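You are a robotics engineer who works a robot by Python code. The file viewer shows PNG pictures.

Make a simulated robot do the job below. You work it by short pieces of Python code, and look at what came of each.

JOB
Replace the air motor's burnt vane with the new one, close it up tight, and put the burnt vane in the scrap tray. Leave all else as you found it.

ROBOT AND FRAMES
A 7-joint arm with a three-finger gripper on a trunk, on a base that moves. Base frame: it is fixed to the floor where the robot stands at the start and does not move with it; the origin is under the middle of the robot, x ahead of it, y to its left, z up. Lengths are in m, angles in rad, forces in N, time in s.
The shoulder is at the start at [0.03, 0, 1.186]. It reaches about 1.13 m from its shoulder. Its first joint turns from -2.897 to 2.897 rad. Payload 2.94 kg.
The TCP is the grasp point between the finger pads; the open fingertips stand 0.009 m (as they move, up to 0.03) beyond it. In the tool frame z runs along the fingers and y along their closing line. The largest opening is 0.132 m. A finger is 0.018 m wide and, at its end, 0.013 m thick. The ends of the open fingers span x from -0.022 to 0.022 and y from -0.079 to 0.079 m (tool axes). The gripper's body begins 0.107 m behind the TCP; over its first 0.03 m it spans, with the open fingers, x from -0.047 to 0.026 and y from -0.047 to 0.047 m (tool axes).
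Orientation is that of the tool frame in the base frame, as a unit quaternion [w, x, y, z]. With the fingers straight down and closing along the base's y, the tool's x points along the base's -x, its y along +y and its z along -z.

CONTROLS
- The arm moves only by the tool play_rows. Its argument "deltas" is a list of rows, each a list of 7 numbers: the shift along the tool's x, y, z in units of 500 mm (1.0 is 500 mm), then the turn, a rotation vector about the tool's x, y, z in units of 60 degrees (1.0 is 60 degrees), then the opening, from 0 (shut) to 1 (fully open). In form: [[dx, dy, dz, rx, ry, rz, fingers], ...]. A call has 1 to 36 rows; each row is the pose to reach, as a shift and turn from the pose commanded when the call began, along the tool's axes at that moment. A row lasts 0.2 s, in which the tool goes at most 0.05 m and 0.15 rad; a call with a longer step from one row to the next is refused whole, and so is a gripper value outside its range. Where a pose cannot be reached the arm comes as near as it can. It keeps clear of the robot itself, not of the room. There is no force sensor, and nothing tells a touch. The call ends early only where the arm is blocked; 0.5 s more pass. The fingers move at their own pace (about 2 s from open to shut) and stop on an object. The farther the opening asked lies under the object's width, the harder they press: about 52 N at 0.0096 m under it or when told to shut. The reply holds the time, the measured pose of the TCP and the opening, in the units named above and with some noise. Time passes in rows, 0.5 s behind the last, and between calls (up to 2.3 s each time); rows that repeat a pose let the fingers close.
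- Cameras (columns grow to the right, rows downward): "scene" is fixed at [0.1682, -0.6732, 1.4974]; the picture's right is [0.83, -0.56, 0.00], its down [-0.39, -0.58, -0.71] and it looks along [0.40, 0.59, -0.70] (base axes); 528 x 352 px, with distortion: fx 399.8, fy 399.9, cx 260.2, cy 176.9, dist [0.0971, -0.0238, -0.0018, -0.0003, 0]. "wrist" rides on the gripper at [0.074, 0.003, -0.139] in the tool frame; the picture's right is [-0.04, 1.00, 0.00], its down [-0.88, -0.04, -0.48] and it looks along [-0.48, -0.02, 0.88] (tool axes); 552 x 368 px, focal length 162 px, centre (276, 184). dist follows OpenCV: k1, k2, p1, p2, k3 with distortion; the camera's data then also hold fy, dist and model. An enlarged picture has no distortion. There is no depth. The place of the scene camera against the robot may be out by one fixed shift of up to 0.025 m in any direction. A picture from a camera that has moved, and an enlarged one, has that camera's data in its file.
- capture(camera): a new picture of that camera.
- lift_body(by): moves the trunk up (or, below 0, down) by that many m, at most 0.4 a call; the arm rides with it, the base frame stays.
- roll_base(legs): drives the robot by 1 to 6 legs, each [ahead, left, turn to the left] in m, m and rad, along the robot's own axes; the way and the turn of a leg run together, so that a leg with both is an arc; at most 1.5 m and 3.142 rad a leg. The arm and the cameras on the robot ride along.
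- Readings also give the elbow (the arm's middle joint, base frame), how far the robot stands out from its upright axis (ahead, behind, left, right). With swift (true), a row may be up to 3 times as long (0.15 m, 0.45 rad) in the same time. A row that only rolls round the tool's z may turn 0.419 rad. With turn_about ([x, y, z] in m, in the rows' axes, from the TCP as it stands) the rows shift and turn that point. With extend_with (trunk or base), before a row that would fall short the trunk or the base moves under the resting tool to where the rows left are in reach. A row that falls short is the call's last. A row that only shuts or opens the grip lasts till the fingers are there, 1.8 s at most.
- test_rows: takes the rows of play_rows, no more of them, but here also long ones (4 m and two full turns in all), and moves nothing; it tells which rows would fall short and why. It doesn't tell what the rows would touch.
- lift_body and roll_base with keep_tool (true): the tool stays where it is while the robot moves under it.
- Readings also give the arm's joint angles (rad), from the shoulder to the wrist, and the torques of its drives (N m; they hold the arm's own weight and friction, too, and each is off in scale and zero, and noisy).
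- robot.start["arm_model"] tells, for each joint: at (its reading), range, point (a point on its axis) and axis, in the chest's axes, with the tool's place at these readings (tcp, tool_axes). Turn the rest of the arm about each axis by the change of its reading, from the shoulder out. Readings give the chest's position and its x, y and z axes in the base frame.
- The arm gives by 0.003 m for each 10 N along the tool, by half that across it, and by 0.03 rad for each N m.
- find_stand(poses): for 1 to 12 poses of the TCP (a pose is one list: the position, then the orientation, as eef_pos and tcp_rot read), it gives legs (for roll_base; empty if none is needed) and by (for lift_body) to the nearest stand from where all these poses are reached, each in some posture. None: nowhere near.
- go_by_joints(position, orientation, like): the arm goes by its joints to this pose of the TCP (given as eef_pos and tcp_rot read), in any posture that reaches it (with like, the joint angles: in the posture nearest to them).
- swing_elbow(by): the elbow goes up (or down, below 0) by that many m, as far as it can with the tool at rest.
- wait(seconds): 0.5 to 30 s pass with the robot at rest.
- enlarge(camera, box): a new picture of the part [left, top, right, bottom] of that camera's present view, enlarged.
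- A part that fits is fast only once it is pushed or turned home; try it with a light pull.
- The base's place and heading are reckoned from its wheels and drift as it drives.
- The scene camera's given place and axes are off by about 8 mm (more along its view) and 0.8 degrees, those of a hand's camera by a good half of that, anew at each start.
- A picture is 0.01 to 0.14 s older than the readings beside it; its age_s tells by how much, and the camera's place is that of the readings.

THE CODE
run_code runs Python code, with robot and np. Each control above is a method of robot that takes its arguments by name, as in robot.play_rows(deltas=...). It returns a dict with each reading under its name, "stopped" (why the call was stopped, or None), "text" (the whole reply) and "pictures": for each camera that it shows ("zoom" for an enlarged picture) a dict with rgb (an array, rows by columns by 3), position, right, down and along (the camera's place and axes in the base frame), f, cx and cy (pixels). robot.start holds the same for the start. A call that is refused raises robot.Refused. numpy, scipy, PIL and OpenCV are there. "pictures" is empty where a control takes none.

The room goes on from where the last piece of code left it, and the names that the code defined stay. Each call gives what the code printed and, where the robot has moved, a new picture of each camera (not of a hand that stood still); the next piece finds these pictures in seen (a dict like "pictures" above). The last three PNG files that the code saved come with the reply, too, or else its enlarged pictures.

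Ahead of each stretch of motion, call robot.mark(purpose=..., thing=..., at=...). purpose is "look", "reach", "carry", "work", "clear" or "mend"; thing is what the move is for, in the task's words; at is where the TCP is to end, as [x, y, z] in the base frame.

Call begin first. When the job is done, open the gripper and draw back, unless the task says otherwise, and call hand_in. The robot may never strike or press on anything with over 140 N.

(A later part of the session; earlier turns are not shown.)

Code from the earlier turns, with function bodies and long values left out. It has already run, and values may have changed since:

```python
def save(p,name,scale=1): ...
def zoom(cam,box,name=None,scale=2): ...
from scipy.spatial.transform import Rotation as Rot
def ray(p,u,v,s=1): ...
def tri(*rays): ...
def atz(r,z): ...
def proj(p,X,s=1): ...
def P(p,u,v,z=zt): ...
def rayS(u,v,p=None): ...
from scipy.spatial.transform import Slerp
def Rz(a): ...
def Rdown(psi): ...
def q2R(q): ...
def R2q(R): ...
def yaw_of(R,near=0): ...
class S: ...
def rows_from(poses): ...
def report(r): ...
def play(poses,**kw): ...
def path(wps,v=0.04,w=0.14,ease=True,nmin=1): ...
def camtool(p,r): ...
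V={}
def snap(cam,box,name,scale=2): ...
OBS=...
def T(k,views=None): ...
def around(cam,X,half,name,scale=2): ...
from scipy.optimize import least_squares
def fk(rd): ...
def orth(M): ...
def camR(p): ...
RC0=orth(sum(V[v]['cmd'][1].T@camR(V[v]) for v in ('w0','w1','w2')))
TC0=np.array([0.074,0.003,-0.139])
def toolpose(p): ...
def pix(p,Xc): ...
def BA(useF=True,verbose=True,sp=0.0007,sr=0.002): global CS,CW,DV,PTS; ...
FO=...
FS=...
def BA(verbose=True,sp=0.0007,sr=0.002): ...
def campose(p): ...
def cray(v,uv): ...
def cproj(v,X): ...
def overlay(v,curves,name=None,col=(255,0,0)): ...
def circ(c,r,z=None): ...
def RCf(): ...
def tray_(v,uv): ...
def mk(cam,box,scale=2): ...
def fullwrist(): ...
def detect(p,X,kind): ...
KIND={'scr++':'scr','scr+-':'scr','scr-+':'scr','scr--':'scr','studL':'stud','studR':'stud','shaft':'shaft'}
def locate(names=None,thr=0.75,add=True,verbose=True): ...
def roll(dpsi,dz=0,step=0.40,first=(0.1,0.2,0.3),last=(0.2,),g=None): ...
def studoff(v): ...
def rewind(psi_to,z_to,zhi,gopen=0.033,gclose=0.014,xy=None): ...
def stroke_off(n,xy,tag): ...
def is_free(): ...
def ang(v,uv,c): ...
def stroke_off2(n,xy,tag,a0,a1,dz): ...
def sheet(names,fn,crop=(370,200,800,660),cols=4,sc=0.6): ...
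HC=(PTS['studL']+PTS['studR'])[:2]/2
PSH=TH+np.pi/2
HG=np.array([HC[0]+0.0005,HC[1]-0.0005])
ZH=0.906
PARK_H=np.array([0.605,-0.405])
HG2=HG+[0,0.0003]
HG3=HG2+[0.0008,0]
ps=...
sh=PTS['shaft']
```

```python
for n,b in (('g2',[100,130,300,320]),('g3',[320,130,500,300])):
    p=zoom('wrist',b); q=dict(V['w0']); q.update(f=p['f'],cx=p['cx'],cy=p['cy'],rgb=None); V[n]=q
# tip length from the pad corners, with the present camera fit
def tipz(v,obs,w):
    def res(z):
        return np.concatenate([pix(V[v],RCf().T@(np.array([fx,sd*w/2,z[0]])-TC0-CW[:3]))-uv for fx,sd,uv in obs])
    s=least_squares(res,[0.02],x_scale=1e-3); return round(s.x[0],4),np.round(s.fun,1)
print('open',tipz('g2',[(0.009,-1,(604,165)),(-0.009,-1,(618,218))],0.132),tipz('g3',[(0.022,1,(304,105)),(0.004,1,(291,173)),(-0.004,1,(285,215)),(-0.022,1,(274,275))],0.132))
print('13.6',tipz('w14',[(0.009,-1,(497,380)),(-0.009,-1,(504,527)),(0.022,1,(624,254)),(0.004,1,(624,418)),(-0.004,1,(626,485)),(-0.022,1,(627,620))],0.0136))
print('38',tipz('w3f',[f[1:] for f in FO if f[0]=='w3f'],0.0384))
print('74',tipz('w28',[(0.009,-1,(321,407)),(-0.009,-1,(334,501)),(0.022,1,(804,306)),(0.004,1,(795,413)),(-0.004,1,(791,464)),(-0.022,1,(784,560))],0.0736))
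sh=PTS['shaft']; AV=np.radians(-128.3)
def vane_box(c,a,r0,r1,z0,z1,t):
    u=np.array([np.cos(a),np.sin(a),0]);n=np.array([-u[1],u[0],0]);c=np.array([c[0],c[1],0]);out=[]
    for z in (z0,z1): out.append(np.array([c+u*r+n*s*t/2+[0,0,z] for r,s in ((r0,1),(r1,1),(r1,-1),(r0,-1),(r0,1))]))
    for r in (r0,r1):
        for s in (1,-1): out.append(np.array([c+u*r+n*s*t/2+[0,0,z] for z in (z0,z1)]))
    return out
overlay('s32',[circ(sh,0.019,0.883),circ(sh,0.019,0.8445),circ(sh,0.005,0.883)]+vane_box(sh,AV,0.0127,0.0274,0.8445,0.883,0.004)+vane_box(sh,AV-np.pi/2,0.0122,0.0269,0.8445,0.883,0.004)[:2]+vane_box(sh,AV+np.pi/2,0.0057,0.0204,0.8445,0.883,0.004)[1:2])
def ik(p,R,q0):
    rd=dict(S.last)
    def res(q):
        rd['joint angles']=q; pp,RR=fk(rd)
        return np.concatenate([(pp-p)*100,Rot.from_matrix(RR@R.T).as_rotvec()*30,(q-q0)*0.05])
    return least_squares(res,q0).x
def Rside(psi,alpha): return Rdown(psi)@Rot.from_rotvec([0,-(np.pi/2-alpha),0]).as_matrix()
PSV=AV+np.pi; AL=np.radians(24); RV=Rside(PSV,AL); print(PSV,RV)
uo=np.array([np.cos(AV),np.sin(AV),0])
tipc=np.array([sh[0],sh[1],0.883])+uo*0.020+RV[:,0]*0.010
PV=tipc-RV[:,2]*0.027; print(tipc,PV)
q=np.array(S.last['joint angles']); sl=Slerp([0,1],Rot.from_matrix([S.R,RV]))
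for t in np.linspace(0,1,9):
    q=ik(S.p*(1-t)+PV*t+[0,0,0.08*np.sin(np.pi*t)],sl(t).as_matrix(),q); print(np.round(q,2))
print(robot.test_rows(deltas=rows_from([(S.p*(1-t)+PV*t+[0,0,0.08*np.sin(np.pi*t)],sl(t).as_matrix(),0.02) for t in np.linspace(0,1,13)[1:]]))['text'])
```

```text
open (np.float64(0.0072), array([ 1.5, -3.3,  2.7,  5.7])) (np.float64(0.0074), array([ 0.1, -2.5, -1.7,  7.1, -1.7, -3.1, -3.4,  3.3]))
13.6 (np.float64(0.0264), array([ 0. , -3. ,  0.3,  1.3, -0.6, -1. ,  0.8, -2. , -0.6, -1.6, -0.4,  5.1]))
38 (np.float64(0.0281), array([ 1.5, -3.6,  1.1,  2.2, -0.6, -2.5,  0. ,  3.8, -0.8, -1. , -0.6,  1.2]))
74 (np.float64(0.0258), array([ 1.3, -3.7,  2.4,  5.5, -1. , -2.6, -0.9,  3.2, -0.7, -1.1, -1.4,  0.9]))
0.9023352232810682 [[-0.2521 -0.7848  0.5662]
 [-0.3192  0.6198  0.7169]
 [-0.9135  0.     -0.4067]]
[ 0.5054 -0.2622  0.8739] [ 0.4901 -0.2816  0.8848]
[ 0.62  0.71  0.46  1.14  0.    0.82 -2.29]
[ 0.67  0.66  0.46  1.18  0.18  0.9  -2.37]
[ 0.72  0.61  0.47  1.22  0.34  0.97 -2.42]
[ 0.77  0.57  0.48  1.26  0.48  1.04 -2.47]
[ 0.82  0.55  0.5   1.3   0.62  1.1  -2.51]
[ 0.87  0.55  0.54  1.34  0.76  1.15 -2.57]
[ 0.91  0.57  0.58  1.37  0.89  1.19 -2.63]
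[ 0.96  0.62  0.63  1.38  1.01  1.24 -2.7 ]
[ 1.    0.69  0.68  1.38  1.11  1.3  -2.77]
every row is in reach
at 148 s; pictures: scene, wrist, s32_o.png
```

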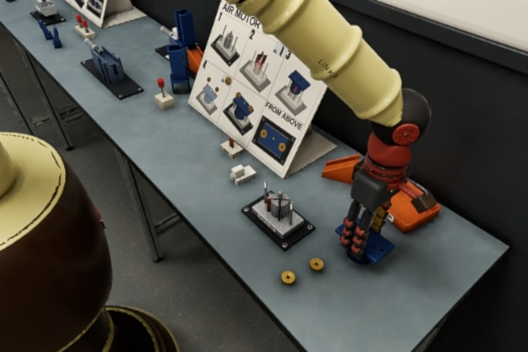

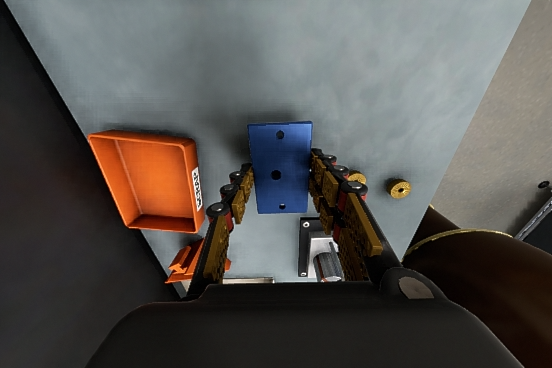

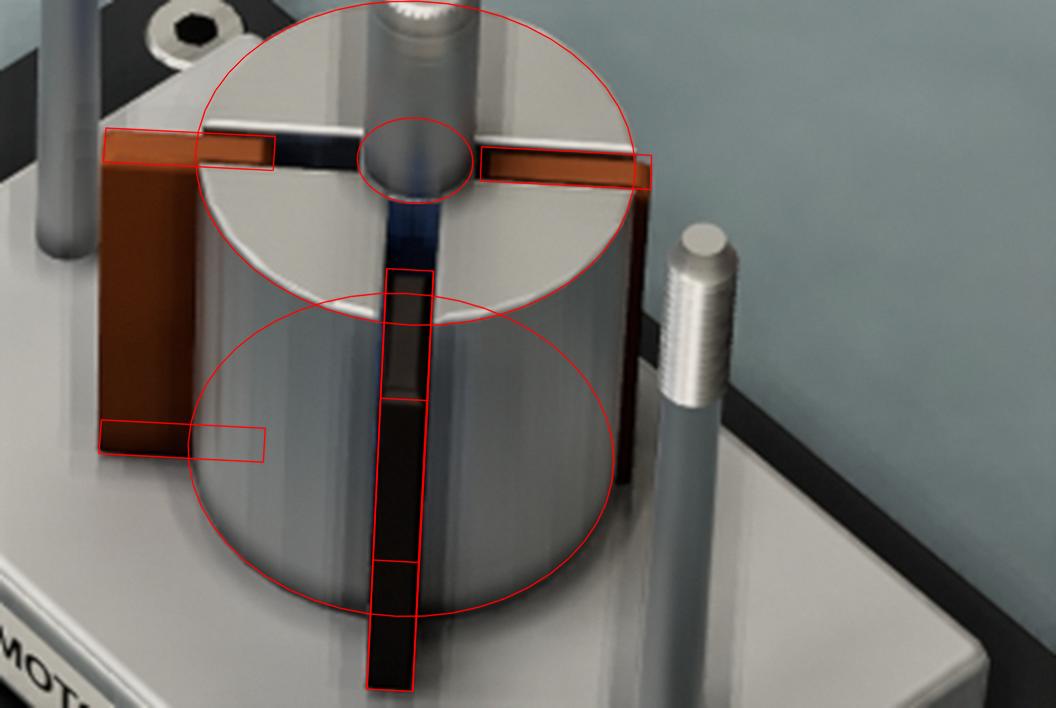

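```python
FO+=[('g2',0.009,-1,(604,165)),('g2',-0.009,-1,(618,218)),('g3',0.022,1,(304,105)),('g3',0.004,1,(291,173)),('g3',-0.004,1,(285,215)),('g3',-0.022,1,(274,275))]
def BA(verbose=True,sp=0.0008,sr=0.002):
    names=sorted({k for v in OBS for k in OBS[v] if sum(k in OBS[u] for u in OBS)>1})
    key=lambda v: V[v]['read']['time_s']
    stops=sorted({key(v) for v in OBS if V[v]['cam']=='wrist'})
    fv=sorted({f[0] for f in FO}); z0=np.array([0.0087 if v in('g2','g3') else 0.029 for v in fv]); zs=np.array([0.0007 if v in('g2','g3') else 0.004 for v in fv])
    X0=np.array([PTS[k] if k in PTS else tri(*[cray(v,OBS[v][k]) for v in OBS if k in OBS[v]])[0] for k in names]); TP={key(v):toolpose(V[v]) for v in OBS if V[v]['cam']=='wrist'}
    n=len(names);m=len(stops); RS0=camR(V['s0'])
    def unpack(x): return x[:6],x[6:12],x[12:12+3*n].reshape(n,3),x[12+3*n:12+3*n+6*m].reshape(m,6),x[12+3*n+6*m:]
    def res(x,show=False):
        cw,cs,X,dv,zf=unpack(x); out=[cw[:3]/0.005,cw[3:]/0.008,cs[:3]/0.016,cs[3:]/0.012,(dv[:,:3]/sp).ravel(),(dv[:,3:]/sr).ravel(),(zf-z0)/zs]
        Rc=Rot.from_rotvec(cw[3:]).as_matrix()@RC0; tc=TC0+cw[:3]; dR=Rot.from_rotvec(dv[:,3:]).as_matrix()
        tl={t:(TP[t][0]+dv[i,:3],dR[i]@TP[t][1]) for i,t in enumerate(stops)}
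        oS=V['s0']['position']+cs[:3]; RS=Rot.from_rotvec(cs[3:]).as_matrix()@RS0
        for v in OBS:
            p=V[v]
            if p['cam']=='wrist':
                tp,Rt=tl[key(v)]; o=tp+Rt@tc; Rw=Rt@Rc
            else: o,Rw=oS,RS
            for k,uv in OBS[v].items():
                if k in names:
                    e=pix(p,Rw.T@(X[names.index(k)]-o))-uv; out.append(e/(1.5 if k in KIND else 2.5))
                    if show and np.abs(e).max()>3: print('  resid',v,k,e)
        for v,fx,sd,uv in FO:
            p=V[v]; Xt=np.array([fx,sd*p['read']['gripper_width']/2,zf[fv.index(v)]])
            out.append((pix(p,Rc.T@(Xt-tc))-uv)/5.0)
        for sv,v,fx,sd,uv in FS:
            tp,Rt=tl[key(v)]; Xt=np.array([fx,sd*V[v]['read']['gripper_width']/2,zf[fv.index(v)]])
            out.append((pix(V[sv],RS.T@(tp+Rt@Xt-oS))-uv)/3.0)
        return np.concatenate(out)
    x0=np.concatenate([CW,CS,X0.ravel(),np.zeros(6*m),z0])
    s=least_squares(res,x0,x_scale=1e-3); cw,cs,X,dv,zf=unpack(s.x)
    sd=np.sqrt(np.diag(np.linalg.inv(s.jac.T@s.jac))); scw,scs,sX,_,szf=unpack(sd)
    if verbose:
        res(s.x,True); print('cost',s.cost,'wrist',cw*1000,'+-',scw*1000,'\nscene',cs*1000,'\ntip z',fv,np.round(zf,4))
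        for k,x,e in zip(names,X,sX): print(k,x,'+-',np.round(e*1000,1))
    g=globals(); g['CW'],g['CS']=cw,cs; PTS.update(dict(zip(names,X)))
    POSE.update({t:(TP[t][0]+d[:3],Rot.from_rotvec(d[3:]).as_matrix()@TP[t][1]) for t,d in zip(stops,dv)})
BA()
sh=PTS['shaft']; ZR=sh[2]-0.0224; ZA=sh[2]-0.0609; ZT=sh[2]-0.0854; print(ZR,ZA,ZT)
tipc=np.array([sh[0],sh[1],ZR])+uo*0.020+RV[:,0]*0.010
PV=tipc-RV[:,2]*0.028; print(tipc,PV)
# lowest points of hand and camera on the planned way
HANDPTS=np.array([[0.106,0.018,-0.161],[0.106,-0.018,-0.161],[0.089,0.018,-0.131],[0.089,-0.018,-0.131],[0.022,0.02,0.03],[-0.022,0.02,0.03],[0.009,-0.02,0.03],[0.03,0.047,-0.107],[0.03,-0.047,-0.107]])
PRE=PV-RV[:,2]*0.035+[0,0,0.012]
sl=Slerp([0,1],Rot.from_matrix([S.R,RV]))
p1=np.array([*PARK_H,0.930])
way=[]
for t in np.linspace(0,1,14)[1:]:
    s=t*t*(3-2*t)*0.5+t*0.5
    p=p1*(1-s)+PRE*s+np.array([-0.01,-0.025,0.03])*np.sin(np.pi*s)
    way.append((p,sl(s).as_matrix(),0.074+(0.011-0.074)*min(1,t*1.4)))
for p,R,g in way:
    W=p+HANDPTS@R.T; print(p,'cam low',W[:4][W[:4,2].argmin()],'tip low',W[4:7][W[4:7,2].argmin()])
```

```text
resid w0 scr++ [-3.7849  0.3826]
cost 44.880780888056414 wrist [-3.1487 -4.5046  3.2499  4.8923  0.1135 -1.4524] +- [0.3828 0.2984 0.9418 1.102  1.5339 2.4723] 
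scene [  1.6946 -11.382   -1.3755   4.622   -1.084   -9.0153] 
tip z ['g2', 'g3', 'w1f', 'w2f', 'w3f'] [0.0087 0.0087 0.028  0.0292 0.0291]
plate++ [ 0.5378 -0.1929  0.8918] +- [0.5 0.5 1.4]
plate+- [ 0.5472 -0.2902  0.892 ] +- [0.5 0.5 1.3]
plate-+ [ 0.4827 -0.1981  0.891 ] +- [0.4 0.5 1.3]
plate-- [ 0.4921 -0.2952  0.8906] +- [0.4 0.4 1.2]
scr++ [ 0.5446 -0.1777  0.827 ] +- [0.4 0.5 1.2]
scr+- [ 0.5569 -0.3031  0.8271] +- [0.3 0.3 1.2]
scr-+ [ 0.4732 -0.1848  0.826 ] +- [0.4 0.5 1.5]
scr-- [ 0.4854 -0.3102  0.8268] +- [0.3 0.3 1.1]
shaft [ 0.5202 -0.2435  0.9041] +- [0.3 0.3 1. ]
studL [ 0.5112 -0.2042  0.9087] +- [0.3 0.3 1. ]
studR [ 0.5189 -0.2837  0.9093] +- [0.2 0.3 1. ]
0.8817092459671149 0.8432092459671149 0.8187092459671148
[ 0.5053 -0.2624  0.8726] [ 0.4894 -0.2824  0.884 ]
[ 0.5972 -0.4041  0.9335] cam low [ 0.5828 -0.5008  1.0593] tip low [ 0.5791 -0.4257  0.902 ]
[ 0.5869 -0.4028  0.9379] cam low [ 0.5658 -0.5073  1.0564] tip low [ 0.5687 -0.4214  0.9046]
[ 0.5748 -0.4008  0.9427] cam low [ 0.5454 -0.5136  1.0514] tip low [ 0.5566 -0.4156  0.9076]
[ 0.5615 -0.3976  0.947 ] cam low [ 0.5226 -0.5182  1.0437] tip low [ 0.5435 -0.408   0.9102]
[ 0.5476 -0.3927  0.95  ] cam low [ 0.4985 -0.5198  1.0326] tip low [ 0.5303 -0.3982  0.9118]
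[ 0.5339 -0.3857  0.9507] cam low [ 0.4741 -0.5173  1.0178] tip low [ 0.5177 -0.3859  0.9117]
[ 0.5209 -0.3763  0.9488] cam low [ 0.4506 -0.5101  0.9994] tip low [ 0.5061 -0.3713  0.9096]
[ 0.509  -0.3649  0.9443] cam low [ 0.4288 -0.4984  0.9782] tip low [ 0.4958 -0.3548  0.9055]
[ 0.4983 -0.3521  0.9378] cam low [ 0.4092 -0.4831  0.9556] tip low [ 0.4871 -0.3373  0.8998]
[ 0.4889 -0.3389  0.9301] cam low [ 0.3922 -0.4656  0.9332] tip low [ 0.4797 -0.3201  0.8935]
[ 0.481  -0.3265  0.9224] cam low [ 0.3781 -0.4479  0.9126] tip low [ 0.4737 -0.3042  0.8873]
[ 0.4745 -0.3158  0.9155] cam low [ 0.3465 -0.4594  0.8937] tip low [ 0.4689 -0.2908  0.8819]
[ 0.4696 -0.3075  0.9102] cam low [ 0.3376 -0.4456  0.8788] tip low [ 0.4653 -0.2806  0.8779]
at 148 s; pictures: none, as the robot has not moved
```

```python
robot.mark(purpose='clear',thing='motor housing on the table',at=list(p1))
r=play([(S.p.copy(),S.R,0.072),(np.array([*PARK_H,0.890]),S.R,0.074),(np.array([*PARK_H,0.912]),S.R,0.074),(p1,S.R,0.074)])
snap('wrist',[200,95,380,215],'w33');
robot.mark(purpose='reach',thing='burnt vane',at=list(PV))
def swing(poses):
    r=robot.play_rows(deltas=rows_from(poses)); 
    S.p=np.array(poses[-1][0],float); S.R=poses[-1][1]; S.g=poses[-1][2]; S.last=r
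    S.log.append((S.p.copy(),S.R.copy(),S.g,{k:v for k,v in r.items() if k!='pictures'})); report(r)
    if r['stopped']: print(r['text'])
    return r
r=swing(way[:7])
tp,Rt=locate(['scr++','scr+-','scr-+','scr--','studL','studR','shaft'],thr=0.7)
around('wrist',[0.52,-0.243,0.87],55,'w34');
around('scene',[*PARK_H,0.85],45,'s34h');
```

```text
t 150.5 pos [ 0.6029 -0.4052  0.9313] err mm [-2.1 -0.2  1.3] rot err(base) mrad [-1.2 -4.3  0.2] psi 1.667 w 0.0742 stopped None
   q [0.618, 0.634, 0.449, 1.18, 0.003, 0.869, -2.286] tau [0.03, -33.43, -23.25, -13.64, -0.02, 0.18, 0.17]
t 152.4 pos [ 0.5215 -0.3761  0.9485] err mm [ 0.6  0.2 -0.3] rot err(base) mrad [ 2.2 -1.6  0.7] psi 1.667 w 0.0264 stopped None
   q [0.895, 0.599, 0.499, 1.279, 0.648, 1.147, -2.571] tau [-0.57, -30.78, -21.9, -12.43, 0.77, 1.24, 0.36]
  locate [('scr+-', 0.74, 0.4)]
  true [ 0.5205 -0.3766  0.9478] true-cmd mm [-0.5 -0.3 -1. ] rot mrad [ 1.2 -0.3  0.7]
at 152 s; pictures: scene, wrist, w33.png, w34.png, s34h.png
```

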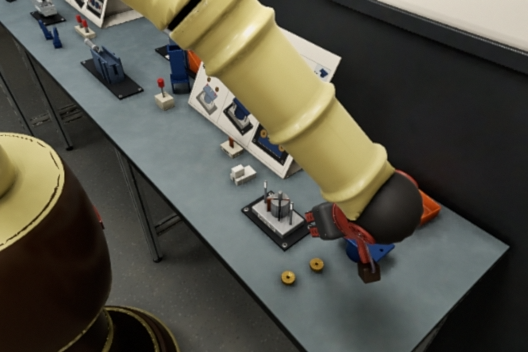

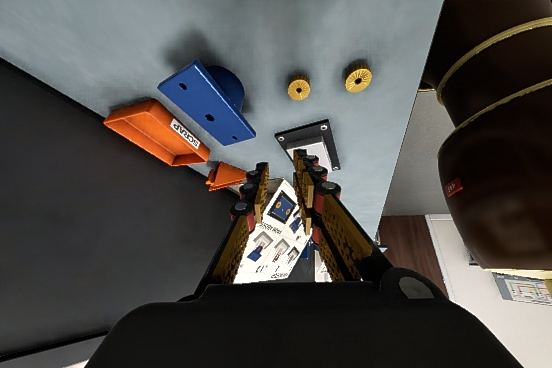

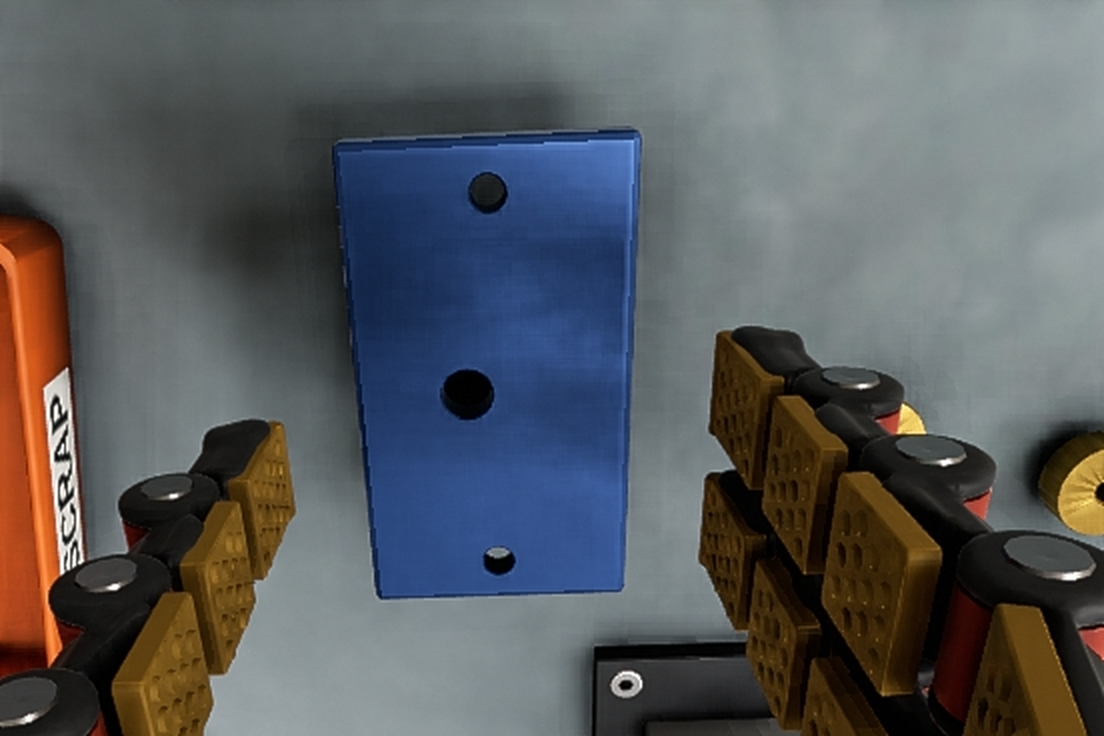

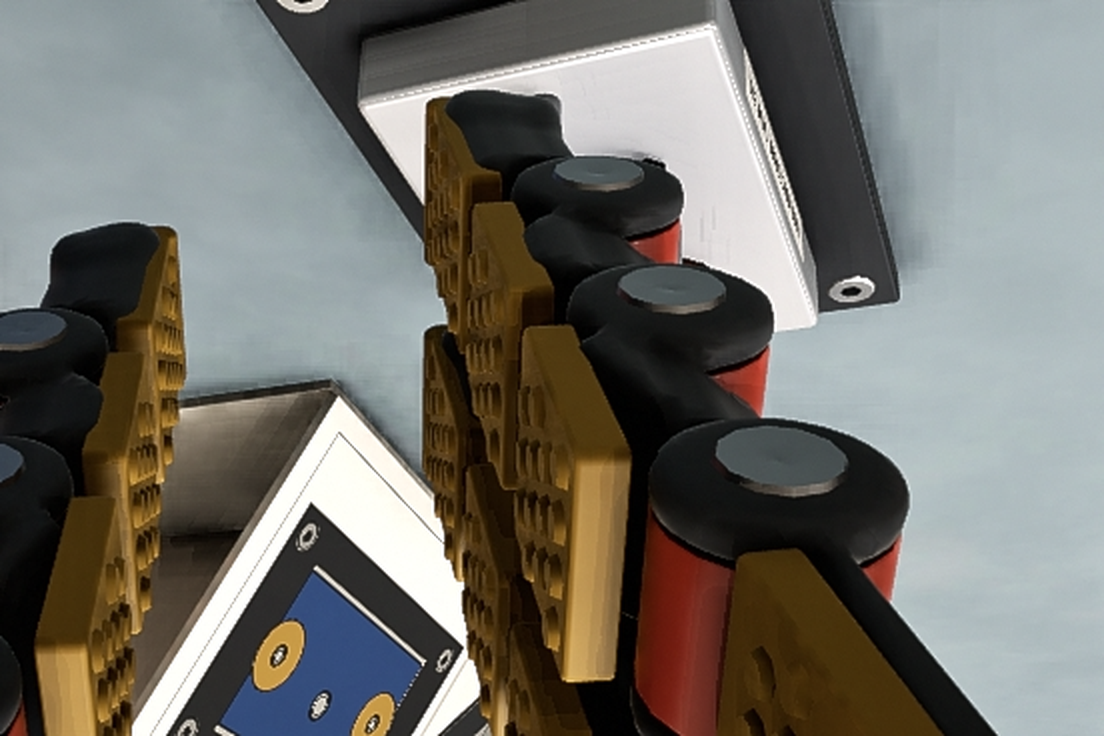

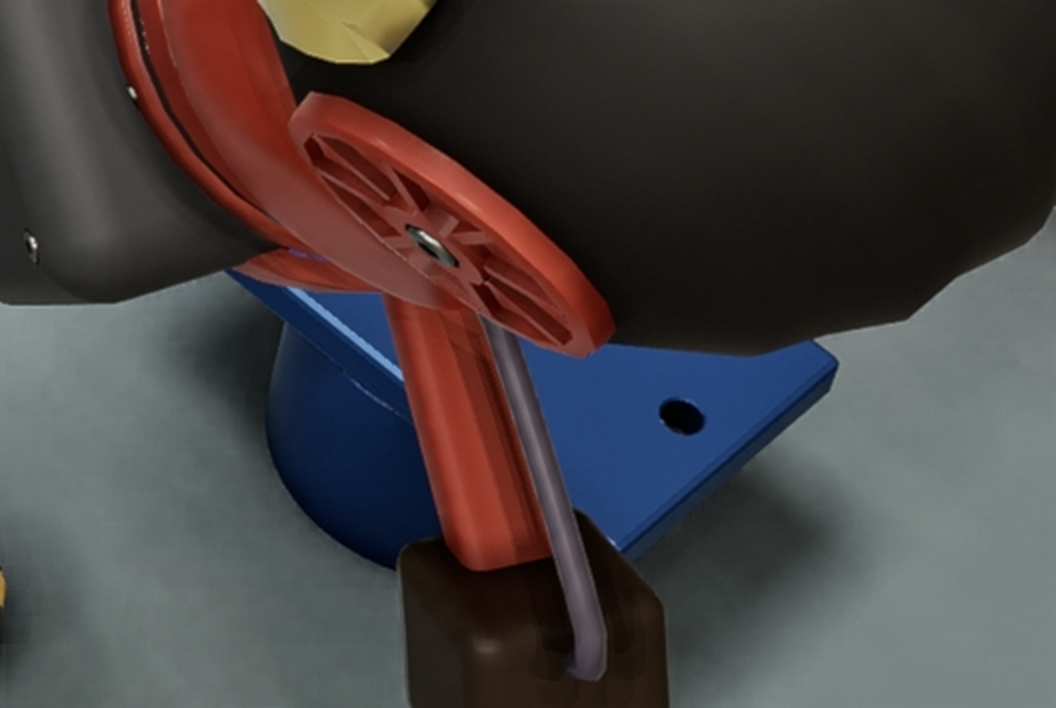

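```python
r=swing(way[7:])
around('wrist',[0.515,-0.25,0.87],55,'w35');
around('scene',[0.51,-0.26,0.87],40,'s35');
```

```text
t 154.1 pos [ 0.4688 -0.3074  0.9119] err mm [-0.8  0.1  1.7] rot err(base) mrad [-5.3 -2.  -0.5] psi 1.667 w 0.0108 stopped None
   q [1.051, 0.654, 0.651, 1.407, 1.056, 1.339, -2.744] tau [0.53, -28.35, -18.91, -8.57, 0.76, 2.13, 0.31]
at 154 s; pictures: scene, wrist, w35.png, s35.png
```

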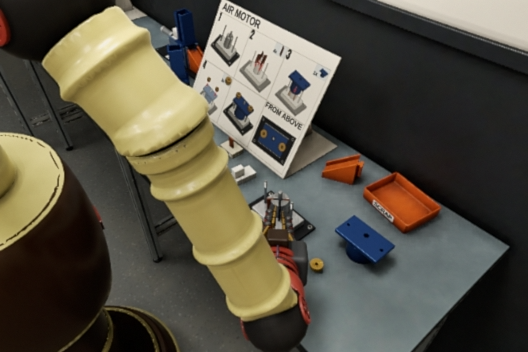

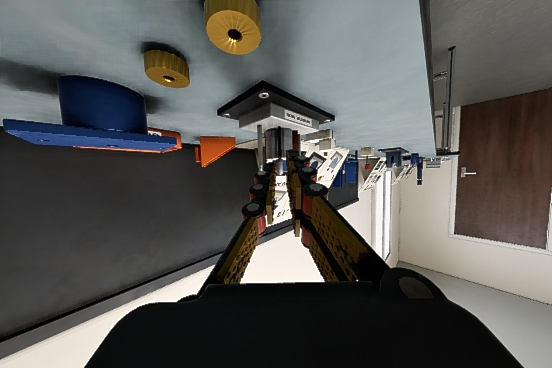

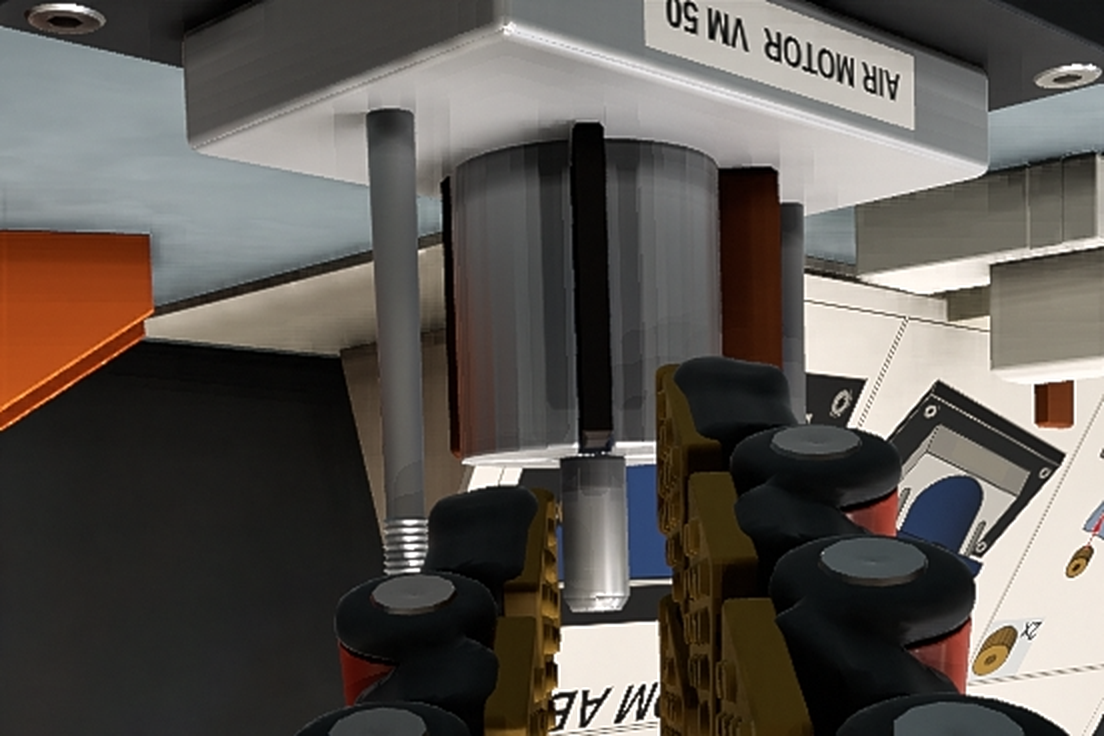

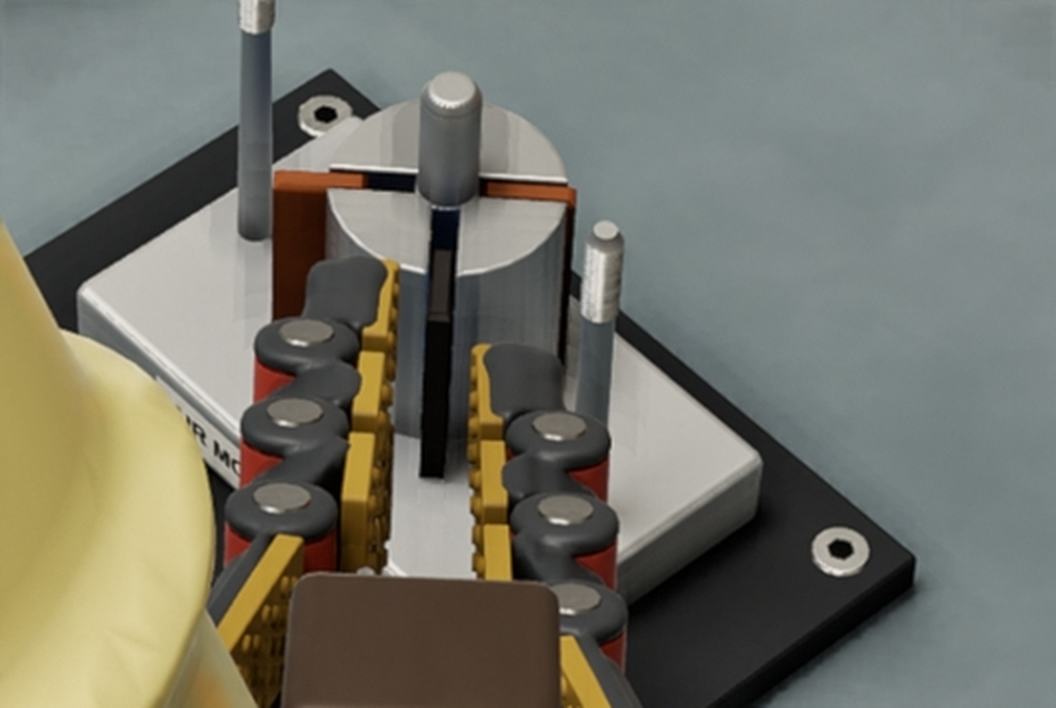

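```python
OBS['w35']={'shaft':(596,604),'scr+-':(53,19),'scr-+':(1068,76),'vbot':(588,123),'vtop':(597,431)}
OBS['s35']={'vbot':(433,478),'vtop':(438,321),'shaft':(451,90),'studR':(606,231),'scr+-':(840,550),'scr++':(324,115)}
snap('wrist',[230,70,322,131.3],'w35b')
BA()
tp,Rt=POSE[S.last['time_s']]; print('true-cmd',(tp-S.p)*1000,Rot.from_matrix(Rt@S.R.T).as_rotvec()*1000)
def intool(v,uv,x):
    o,d=cray(v,uv); o=Rt.T@(o-tp); d=Rt.T@d; return o+d*(x-o[0])/d[0]
print('thumb cap',intool('s35',(559,426),-0.0115),intool('w35',(412,593),0.0115),'2nd',intool('s35',(566,509),-0.0115))
print('thumb knuckle outer',intool('s35',(610,438),-0.009),intool('w35',(335,618),0.009),'front',intool('s35',(560,411),-0.009))
print('thumb tip',intool('s35',(476,346),-0.009),intool('s35',(550,350),-0.008),intool('w35',(552,492),0.009))
print('finger tip',intool('s35',(397,263),-0.022),intool('w35',(658,367),0.022))
sh=PTS['shaft']; un=np.array([-uo[1],uo[0],0])
for k in ('vbot','vtop','studR'): print(k,(PTS[k]-sh)@uo,(PTS[k]-sh)@un,PTS[k][2])
```

```text
resid w0 scr++ [-4.08    0.3302]
  resid w35 vbot [-3.0313  0.1328]
  resid s35 vbot [-3.8688 -0.1199]
cost 55.51457772098027 wrist [-2.8811 -4.4443  3.3403  4.2181 -0.7457  0.4498] +- [0.361  0.2847 0.7275 1.0745 1.4165 2.0346] 
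scene [ -0.851  -13.1854  -4.5147   9.2624  -4.153  -11.215 ] 
tip z ['g2', 'g3', 'w1f', 'w2f', 'w3f'] [0.0087 0.0087 0.0283 0.0295 0.0293]
plate++ [ 0.538  -0.1932  0.8923] +- [0.4 0.5 1.1]
plate+- [ 0.5472 -0.2904  0.8922] +- [0.4 0.5 1.1]
plate-+ [ 0.4829 -0.1983  0.8914] +- [0.4 0.5 1. ]
plate-- [ 0.4921 -0.2953  0.8908] +- [0.4 0.4 0.9]
scr++ [ 0.5448 -0.1781  0.8272] +- [0.4 0.4 0.8]
scr+- [ 0.5569 -0.3033  0.8275] +- [0.3 0.3 0.7]
scr-+ [ 0.4733 -0.1853  0.828 ] +- [0.3 0.4 0.7]
scr-- [ 0.4854 -0.3103  0.8271] +- [0.3 0.3 0.7]
shaft [ 0.5203 -0.2436  0.9041] +- [0.2 0.3 0.6]
studL [ 0.5114 -0.2044  0.9088] +- [0.3 0.3 0.7]
studR [ 0.5189 -0.2839  0.9093] +- [0.2 0.2 0.6]
vbot [ 0.5029 -0.2648  0.844 ] +- [0.6 0.7 0.8]
vtop [ 0.5026 -0.265   0.8819] +- [0.5 0.6 0.7]
true-cmd [-0.4347  1.0799  0.041 ] [-1.8599 -0.7259  2.3817]
thumb cap [-0.0115 -0.0182 -0.0076] [ 0.0115 -0.0178 -0.0033] 2nd [-0.0115 -0.019  -0.0333]
thumb knuckle outer [-0.009  -0.0255 -0.0055] [ 0.009  -0.0251 -0.0027] front [-0.009  -0.0186  0.0026]
thumb tip [-0.009  -0.0065  0.0232] [-0.008  -0.0173  0.0251] [ 0.009  -0.0057  0.0269]
finger tip [-0.022   0.0055  0.0224] [0.022  0.0058 0.0272]
vbot 0.02745465866368011 -0.0006005928776776786 0.8440491795825179
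vtop 0.027775248518892463 -0.0006296641488891811 0.8819094779004818
studR 0.032429458924494274 0.023840729725847266 0.9093476318990235
at 154 s; pictures: w35b.png
```

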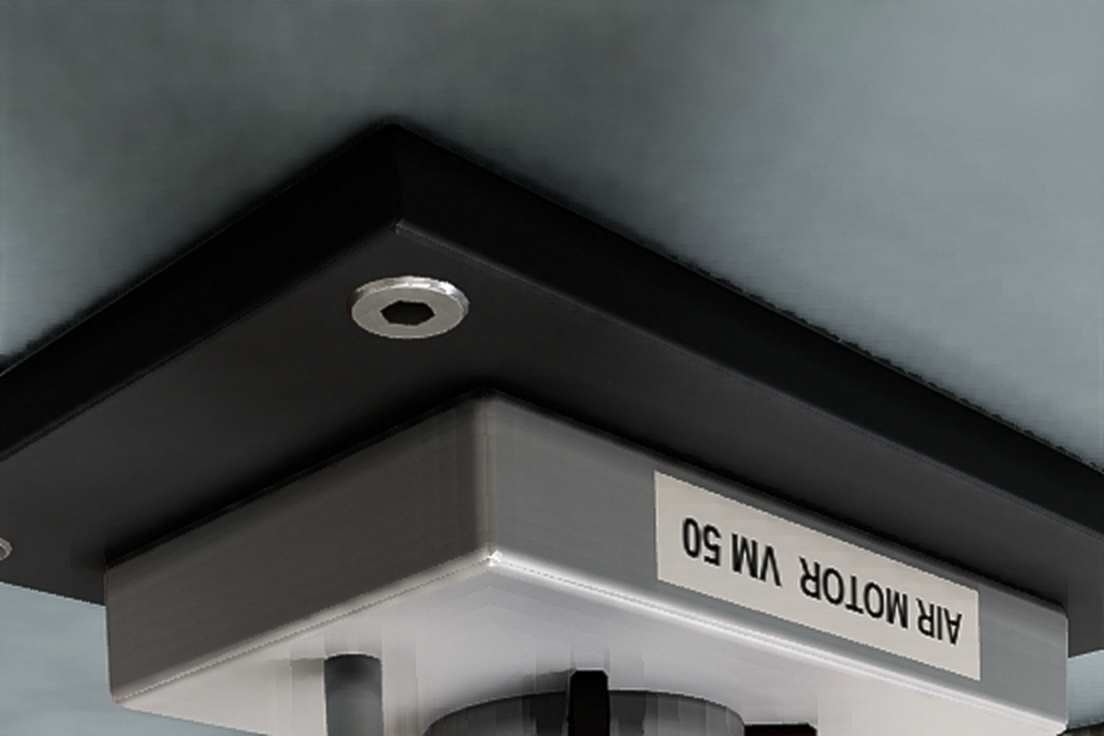

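```python
PV=PV+[0,0,0.0003]
ps=[(PV-RV[:,2]*d+[0,0,h],RV,0.0108) for d,h in ((0.028,0.008),(0.019,0.003),(0.010,0.0005),(0.004,0),(0,0))]
r=swing(ps)
snap('wrist',[232,125,324,186.3],'w36');
around('scene',[0.51,-0.258,0.872],24,'s36');
```

```text
t 155.7 pos [ 0.4885 -0.2826  0.885 ] err mm [-0.9 -0.2  0.7] rot err(base) mrad [-1.2 -1.2  4.6] psi 1.667 w 0.0108 stopped None
   q [0.998, 0.695, 0.654, 1.415, 1.114, 1.299, -2.78] tau [0.41, -30.01, -18.68, -7.41, 0.79, 2.07, 0.24]
at 156 s; pictures: scene, wrist, w36.png, s36.png
```

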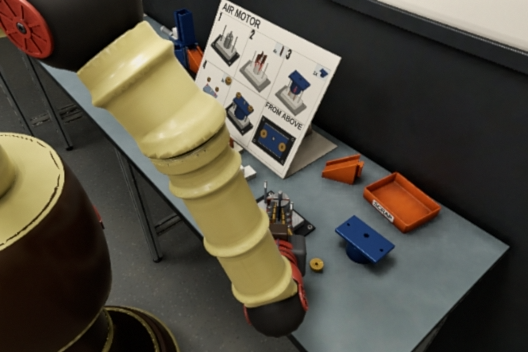

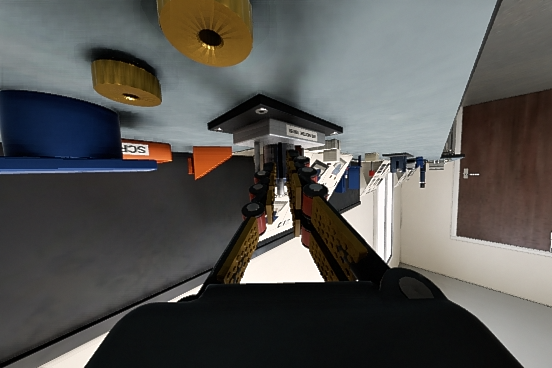

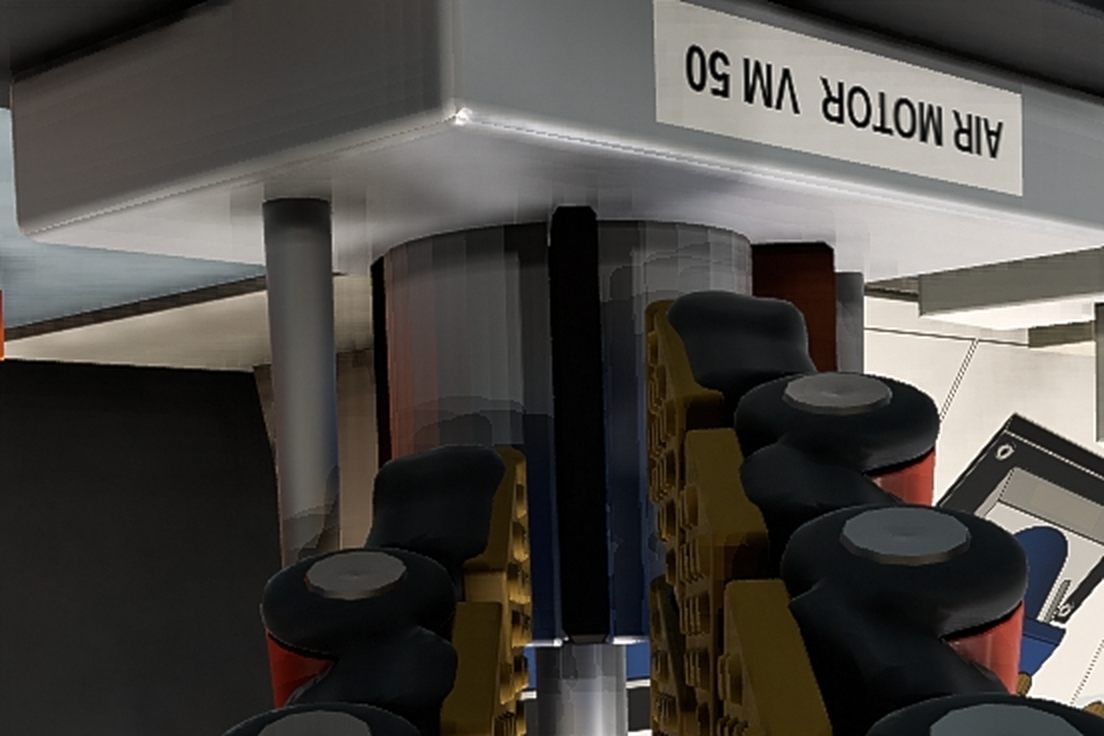

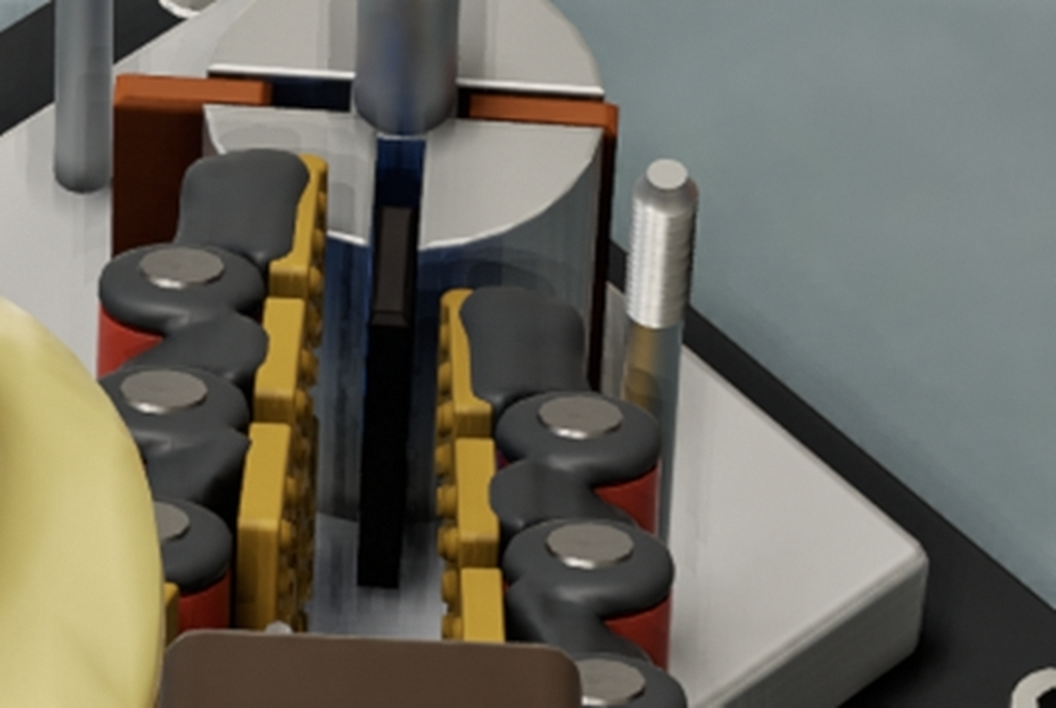

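```python
def fit_pose(v,obs,extra=None,sp=0.001,sr=0.002):
    """tool pose from world points seen in wrist view v; extra: (scene view, tool point, uv)"""
    p=V[v]; tp0,R0_=toolpose(p)
    def res(x):
        tp=tp0+x[:3];Rt=Rot.from_rotvec(x[3:]).as_matrix()@R0_; o=tp+Rt@(TC0+CW[:3]);Rw=Rt@RCf()
        out=[x[:3]/sp,x[3:]/sr]+[(pix(p,Rw.T@(X-o))-uv)/2 for X,uv in obs]
        for sv,Xt,uv in (extra or []): out.append((cproj(sv,tp+Rt@np.array(Xt))-uv)/4)
        return np.concatenate(out)
    s=least_squares(res,np.zeros(6),x_scale=1e-3); x=s.x; print('res',np.round(s.fun,1))
    P_=(tp0+x[:3],Rot.from_rotvec(x[3:]).as_matrix()@R0_); POSE[p['read']['time_s']]=P_
    print('true-cmd',np.round((P_[0]-p['cmd'][0])*1000,1),np.round(Rot.from_matrix(P_[1]@p['cmd'][1].T).as_rotvec()*1000,1)); return P_
tp,Rt=fit_pose('w36',[(PTS['vbot'],(574,207)),(PTS['vtop'],(586,635))],[('s36',(-0.009,-0.0057,0.027),(447,291)),('s36',(-0.022,0.0057,0.027),(326,158))])
def rz(X): return np.round(np.array([(X-sh)@uo,(X-sh)@un,X[2]-0.8819])*1000,1)
for x in (-0.022,-0.009,-0.004,0.004,0.009,0.022): print(x,rz(tp+Rt@np.array([x,0,0.027])))
```

```text
res [-0.8 -0.7  0.  -0.1 -0.3  0.  -0.5  1.5  0.8 -1.1 -0.6 -0.5  0.1 -0.9]
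true-cmd [-1.6 -0.9  0.5] [-1.3 -1.1  3.3]
-0.022 [17.7 -1.1 11.9]
-0.009 [23.  -1.   0.1]
-0.004 [25.1 -1.  -4.5]
0.004 [ 28.3  -1.  -11.8]
0.009 [ 30.4  -1.  -16.4]
0.022 [ 35.7  -0.9 -28.3]
at 156 s; pictures: none, as the robot has not moved
```

```python
PV=PV-uo*0.0027+un*0.0004
r=swing([(PV,RV,0.0108),(PV,RV,0.0)])
snap('wrist',[232,125,324,186.3],'w37');
around('scene',[0.51,-0.258,0.872],24,'s37');
```

```text
t 157.4 pos [ 0.4907 -0.2805  0.8839] err mm [-0.7  0.1 -0.4] rot err(base) mrad [-0.2 -0.8  3.1] psi 1.667 w 0.004 stopped None
   q [0.995, 0.696, 0.654, 1.414, 1.117, 1.297, -2.779] tau [0.77, -29.22, -18.23, -7.83, 0.67, 2.23, 0.36]
at 157 s; pictures: scene, wrist, w37.png, s37.png
```

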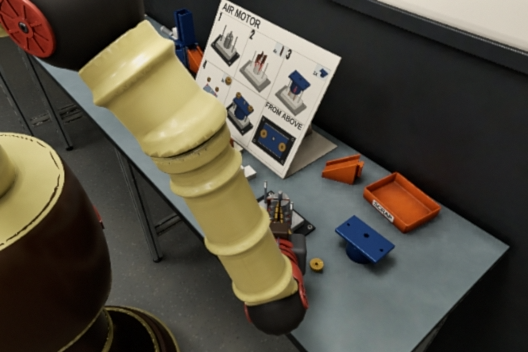

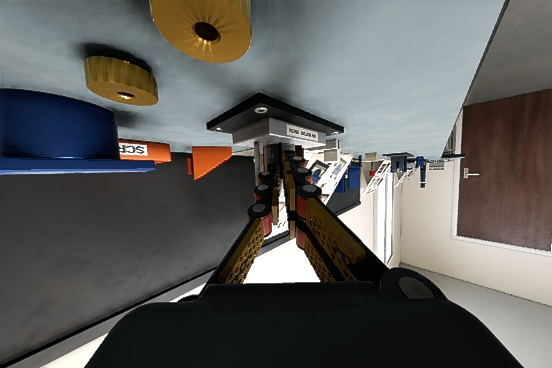

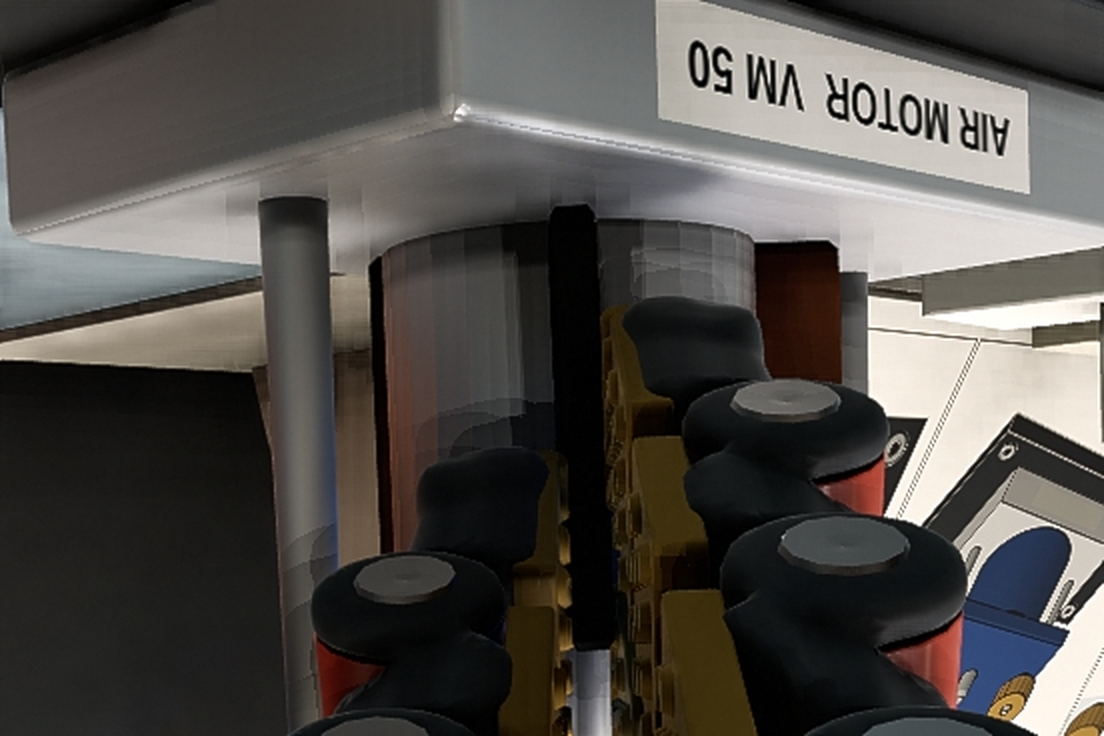

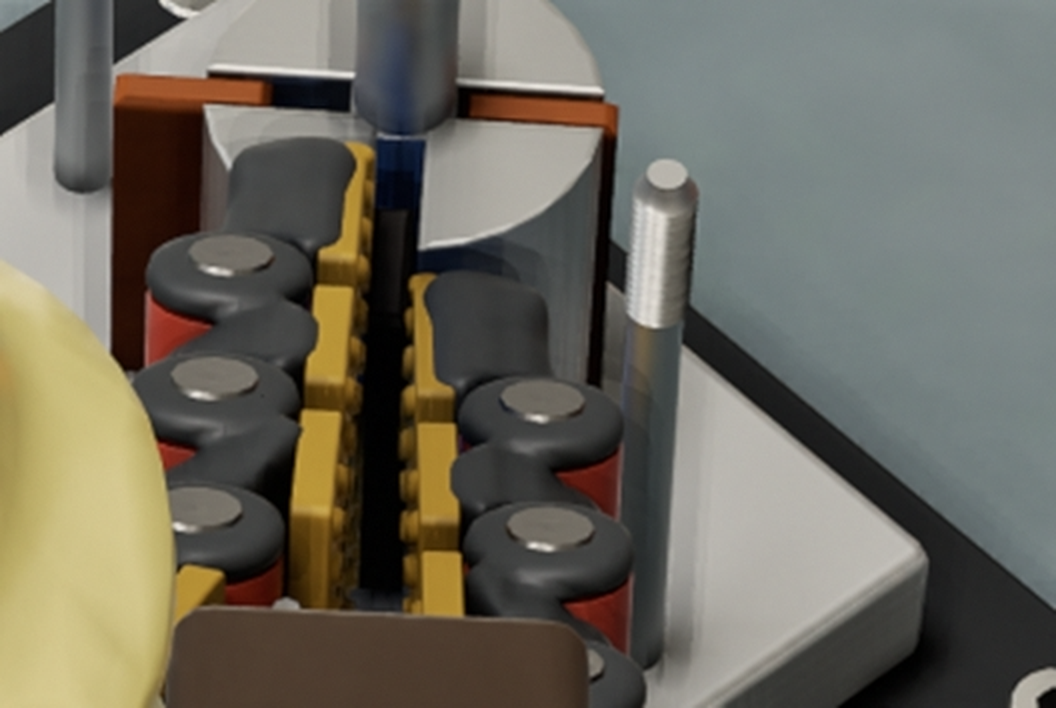

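```python
robot.mark(purpose='carry',thing='burnt vane out of its slot',at=list(PV+[0,0,0.048]))
r=swing([(PV+[0,0,h],RV,0.0) for h in (0.002,0.006,0.012,0.02,0.029,0.038,0.045,0.048)])
snap('wrist',[222,105,334,180],'w38');
around('scene',[0.51,-0.258,0.885],32,'s38');
```

```text
t 159.5 pos [ 0.4918 -0.2797  0.9329] err mm [0.4 0.9 0.6] rot err(base) mrad [0.5 1.5 4.6] psi 1.667 w 0.004 stopped None
   q [0.993, 0.6, 0.642, 1.471, 1.105, 1.319, -2.728] tau [0.38, -28.53, -19.1, -8.82, 0.74, 2.13, 0.34]
at 159 s; pictures: scene, wrist, w38.png, s38.png
```

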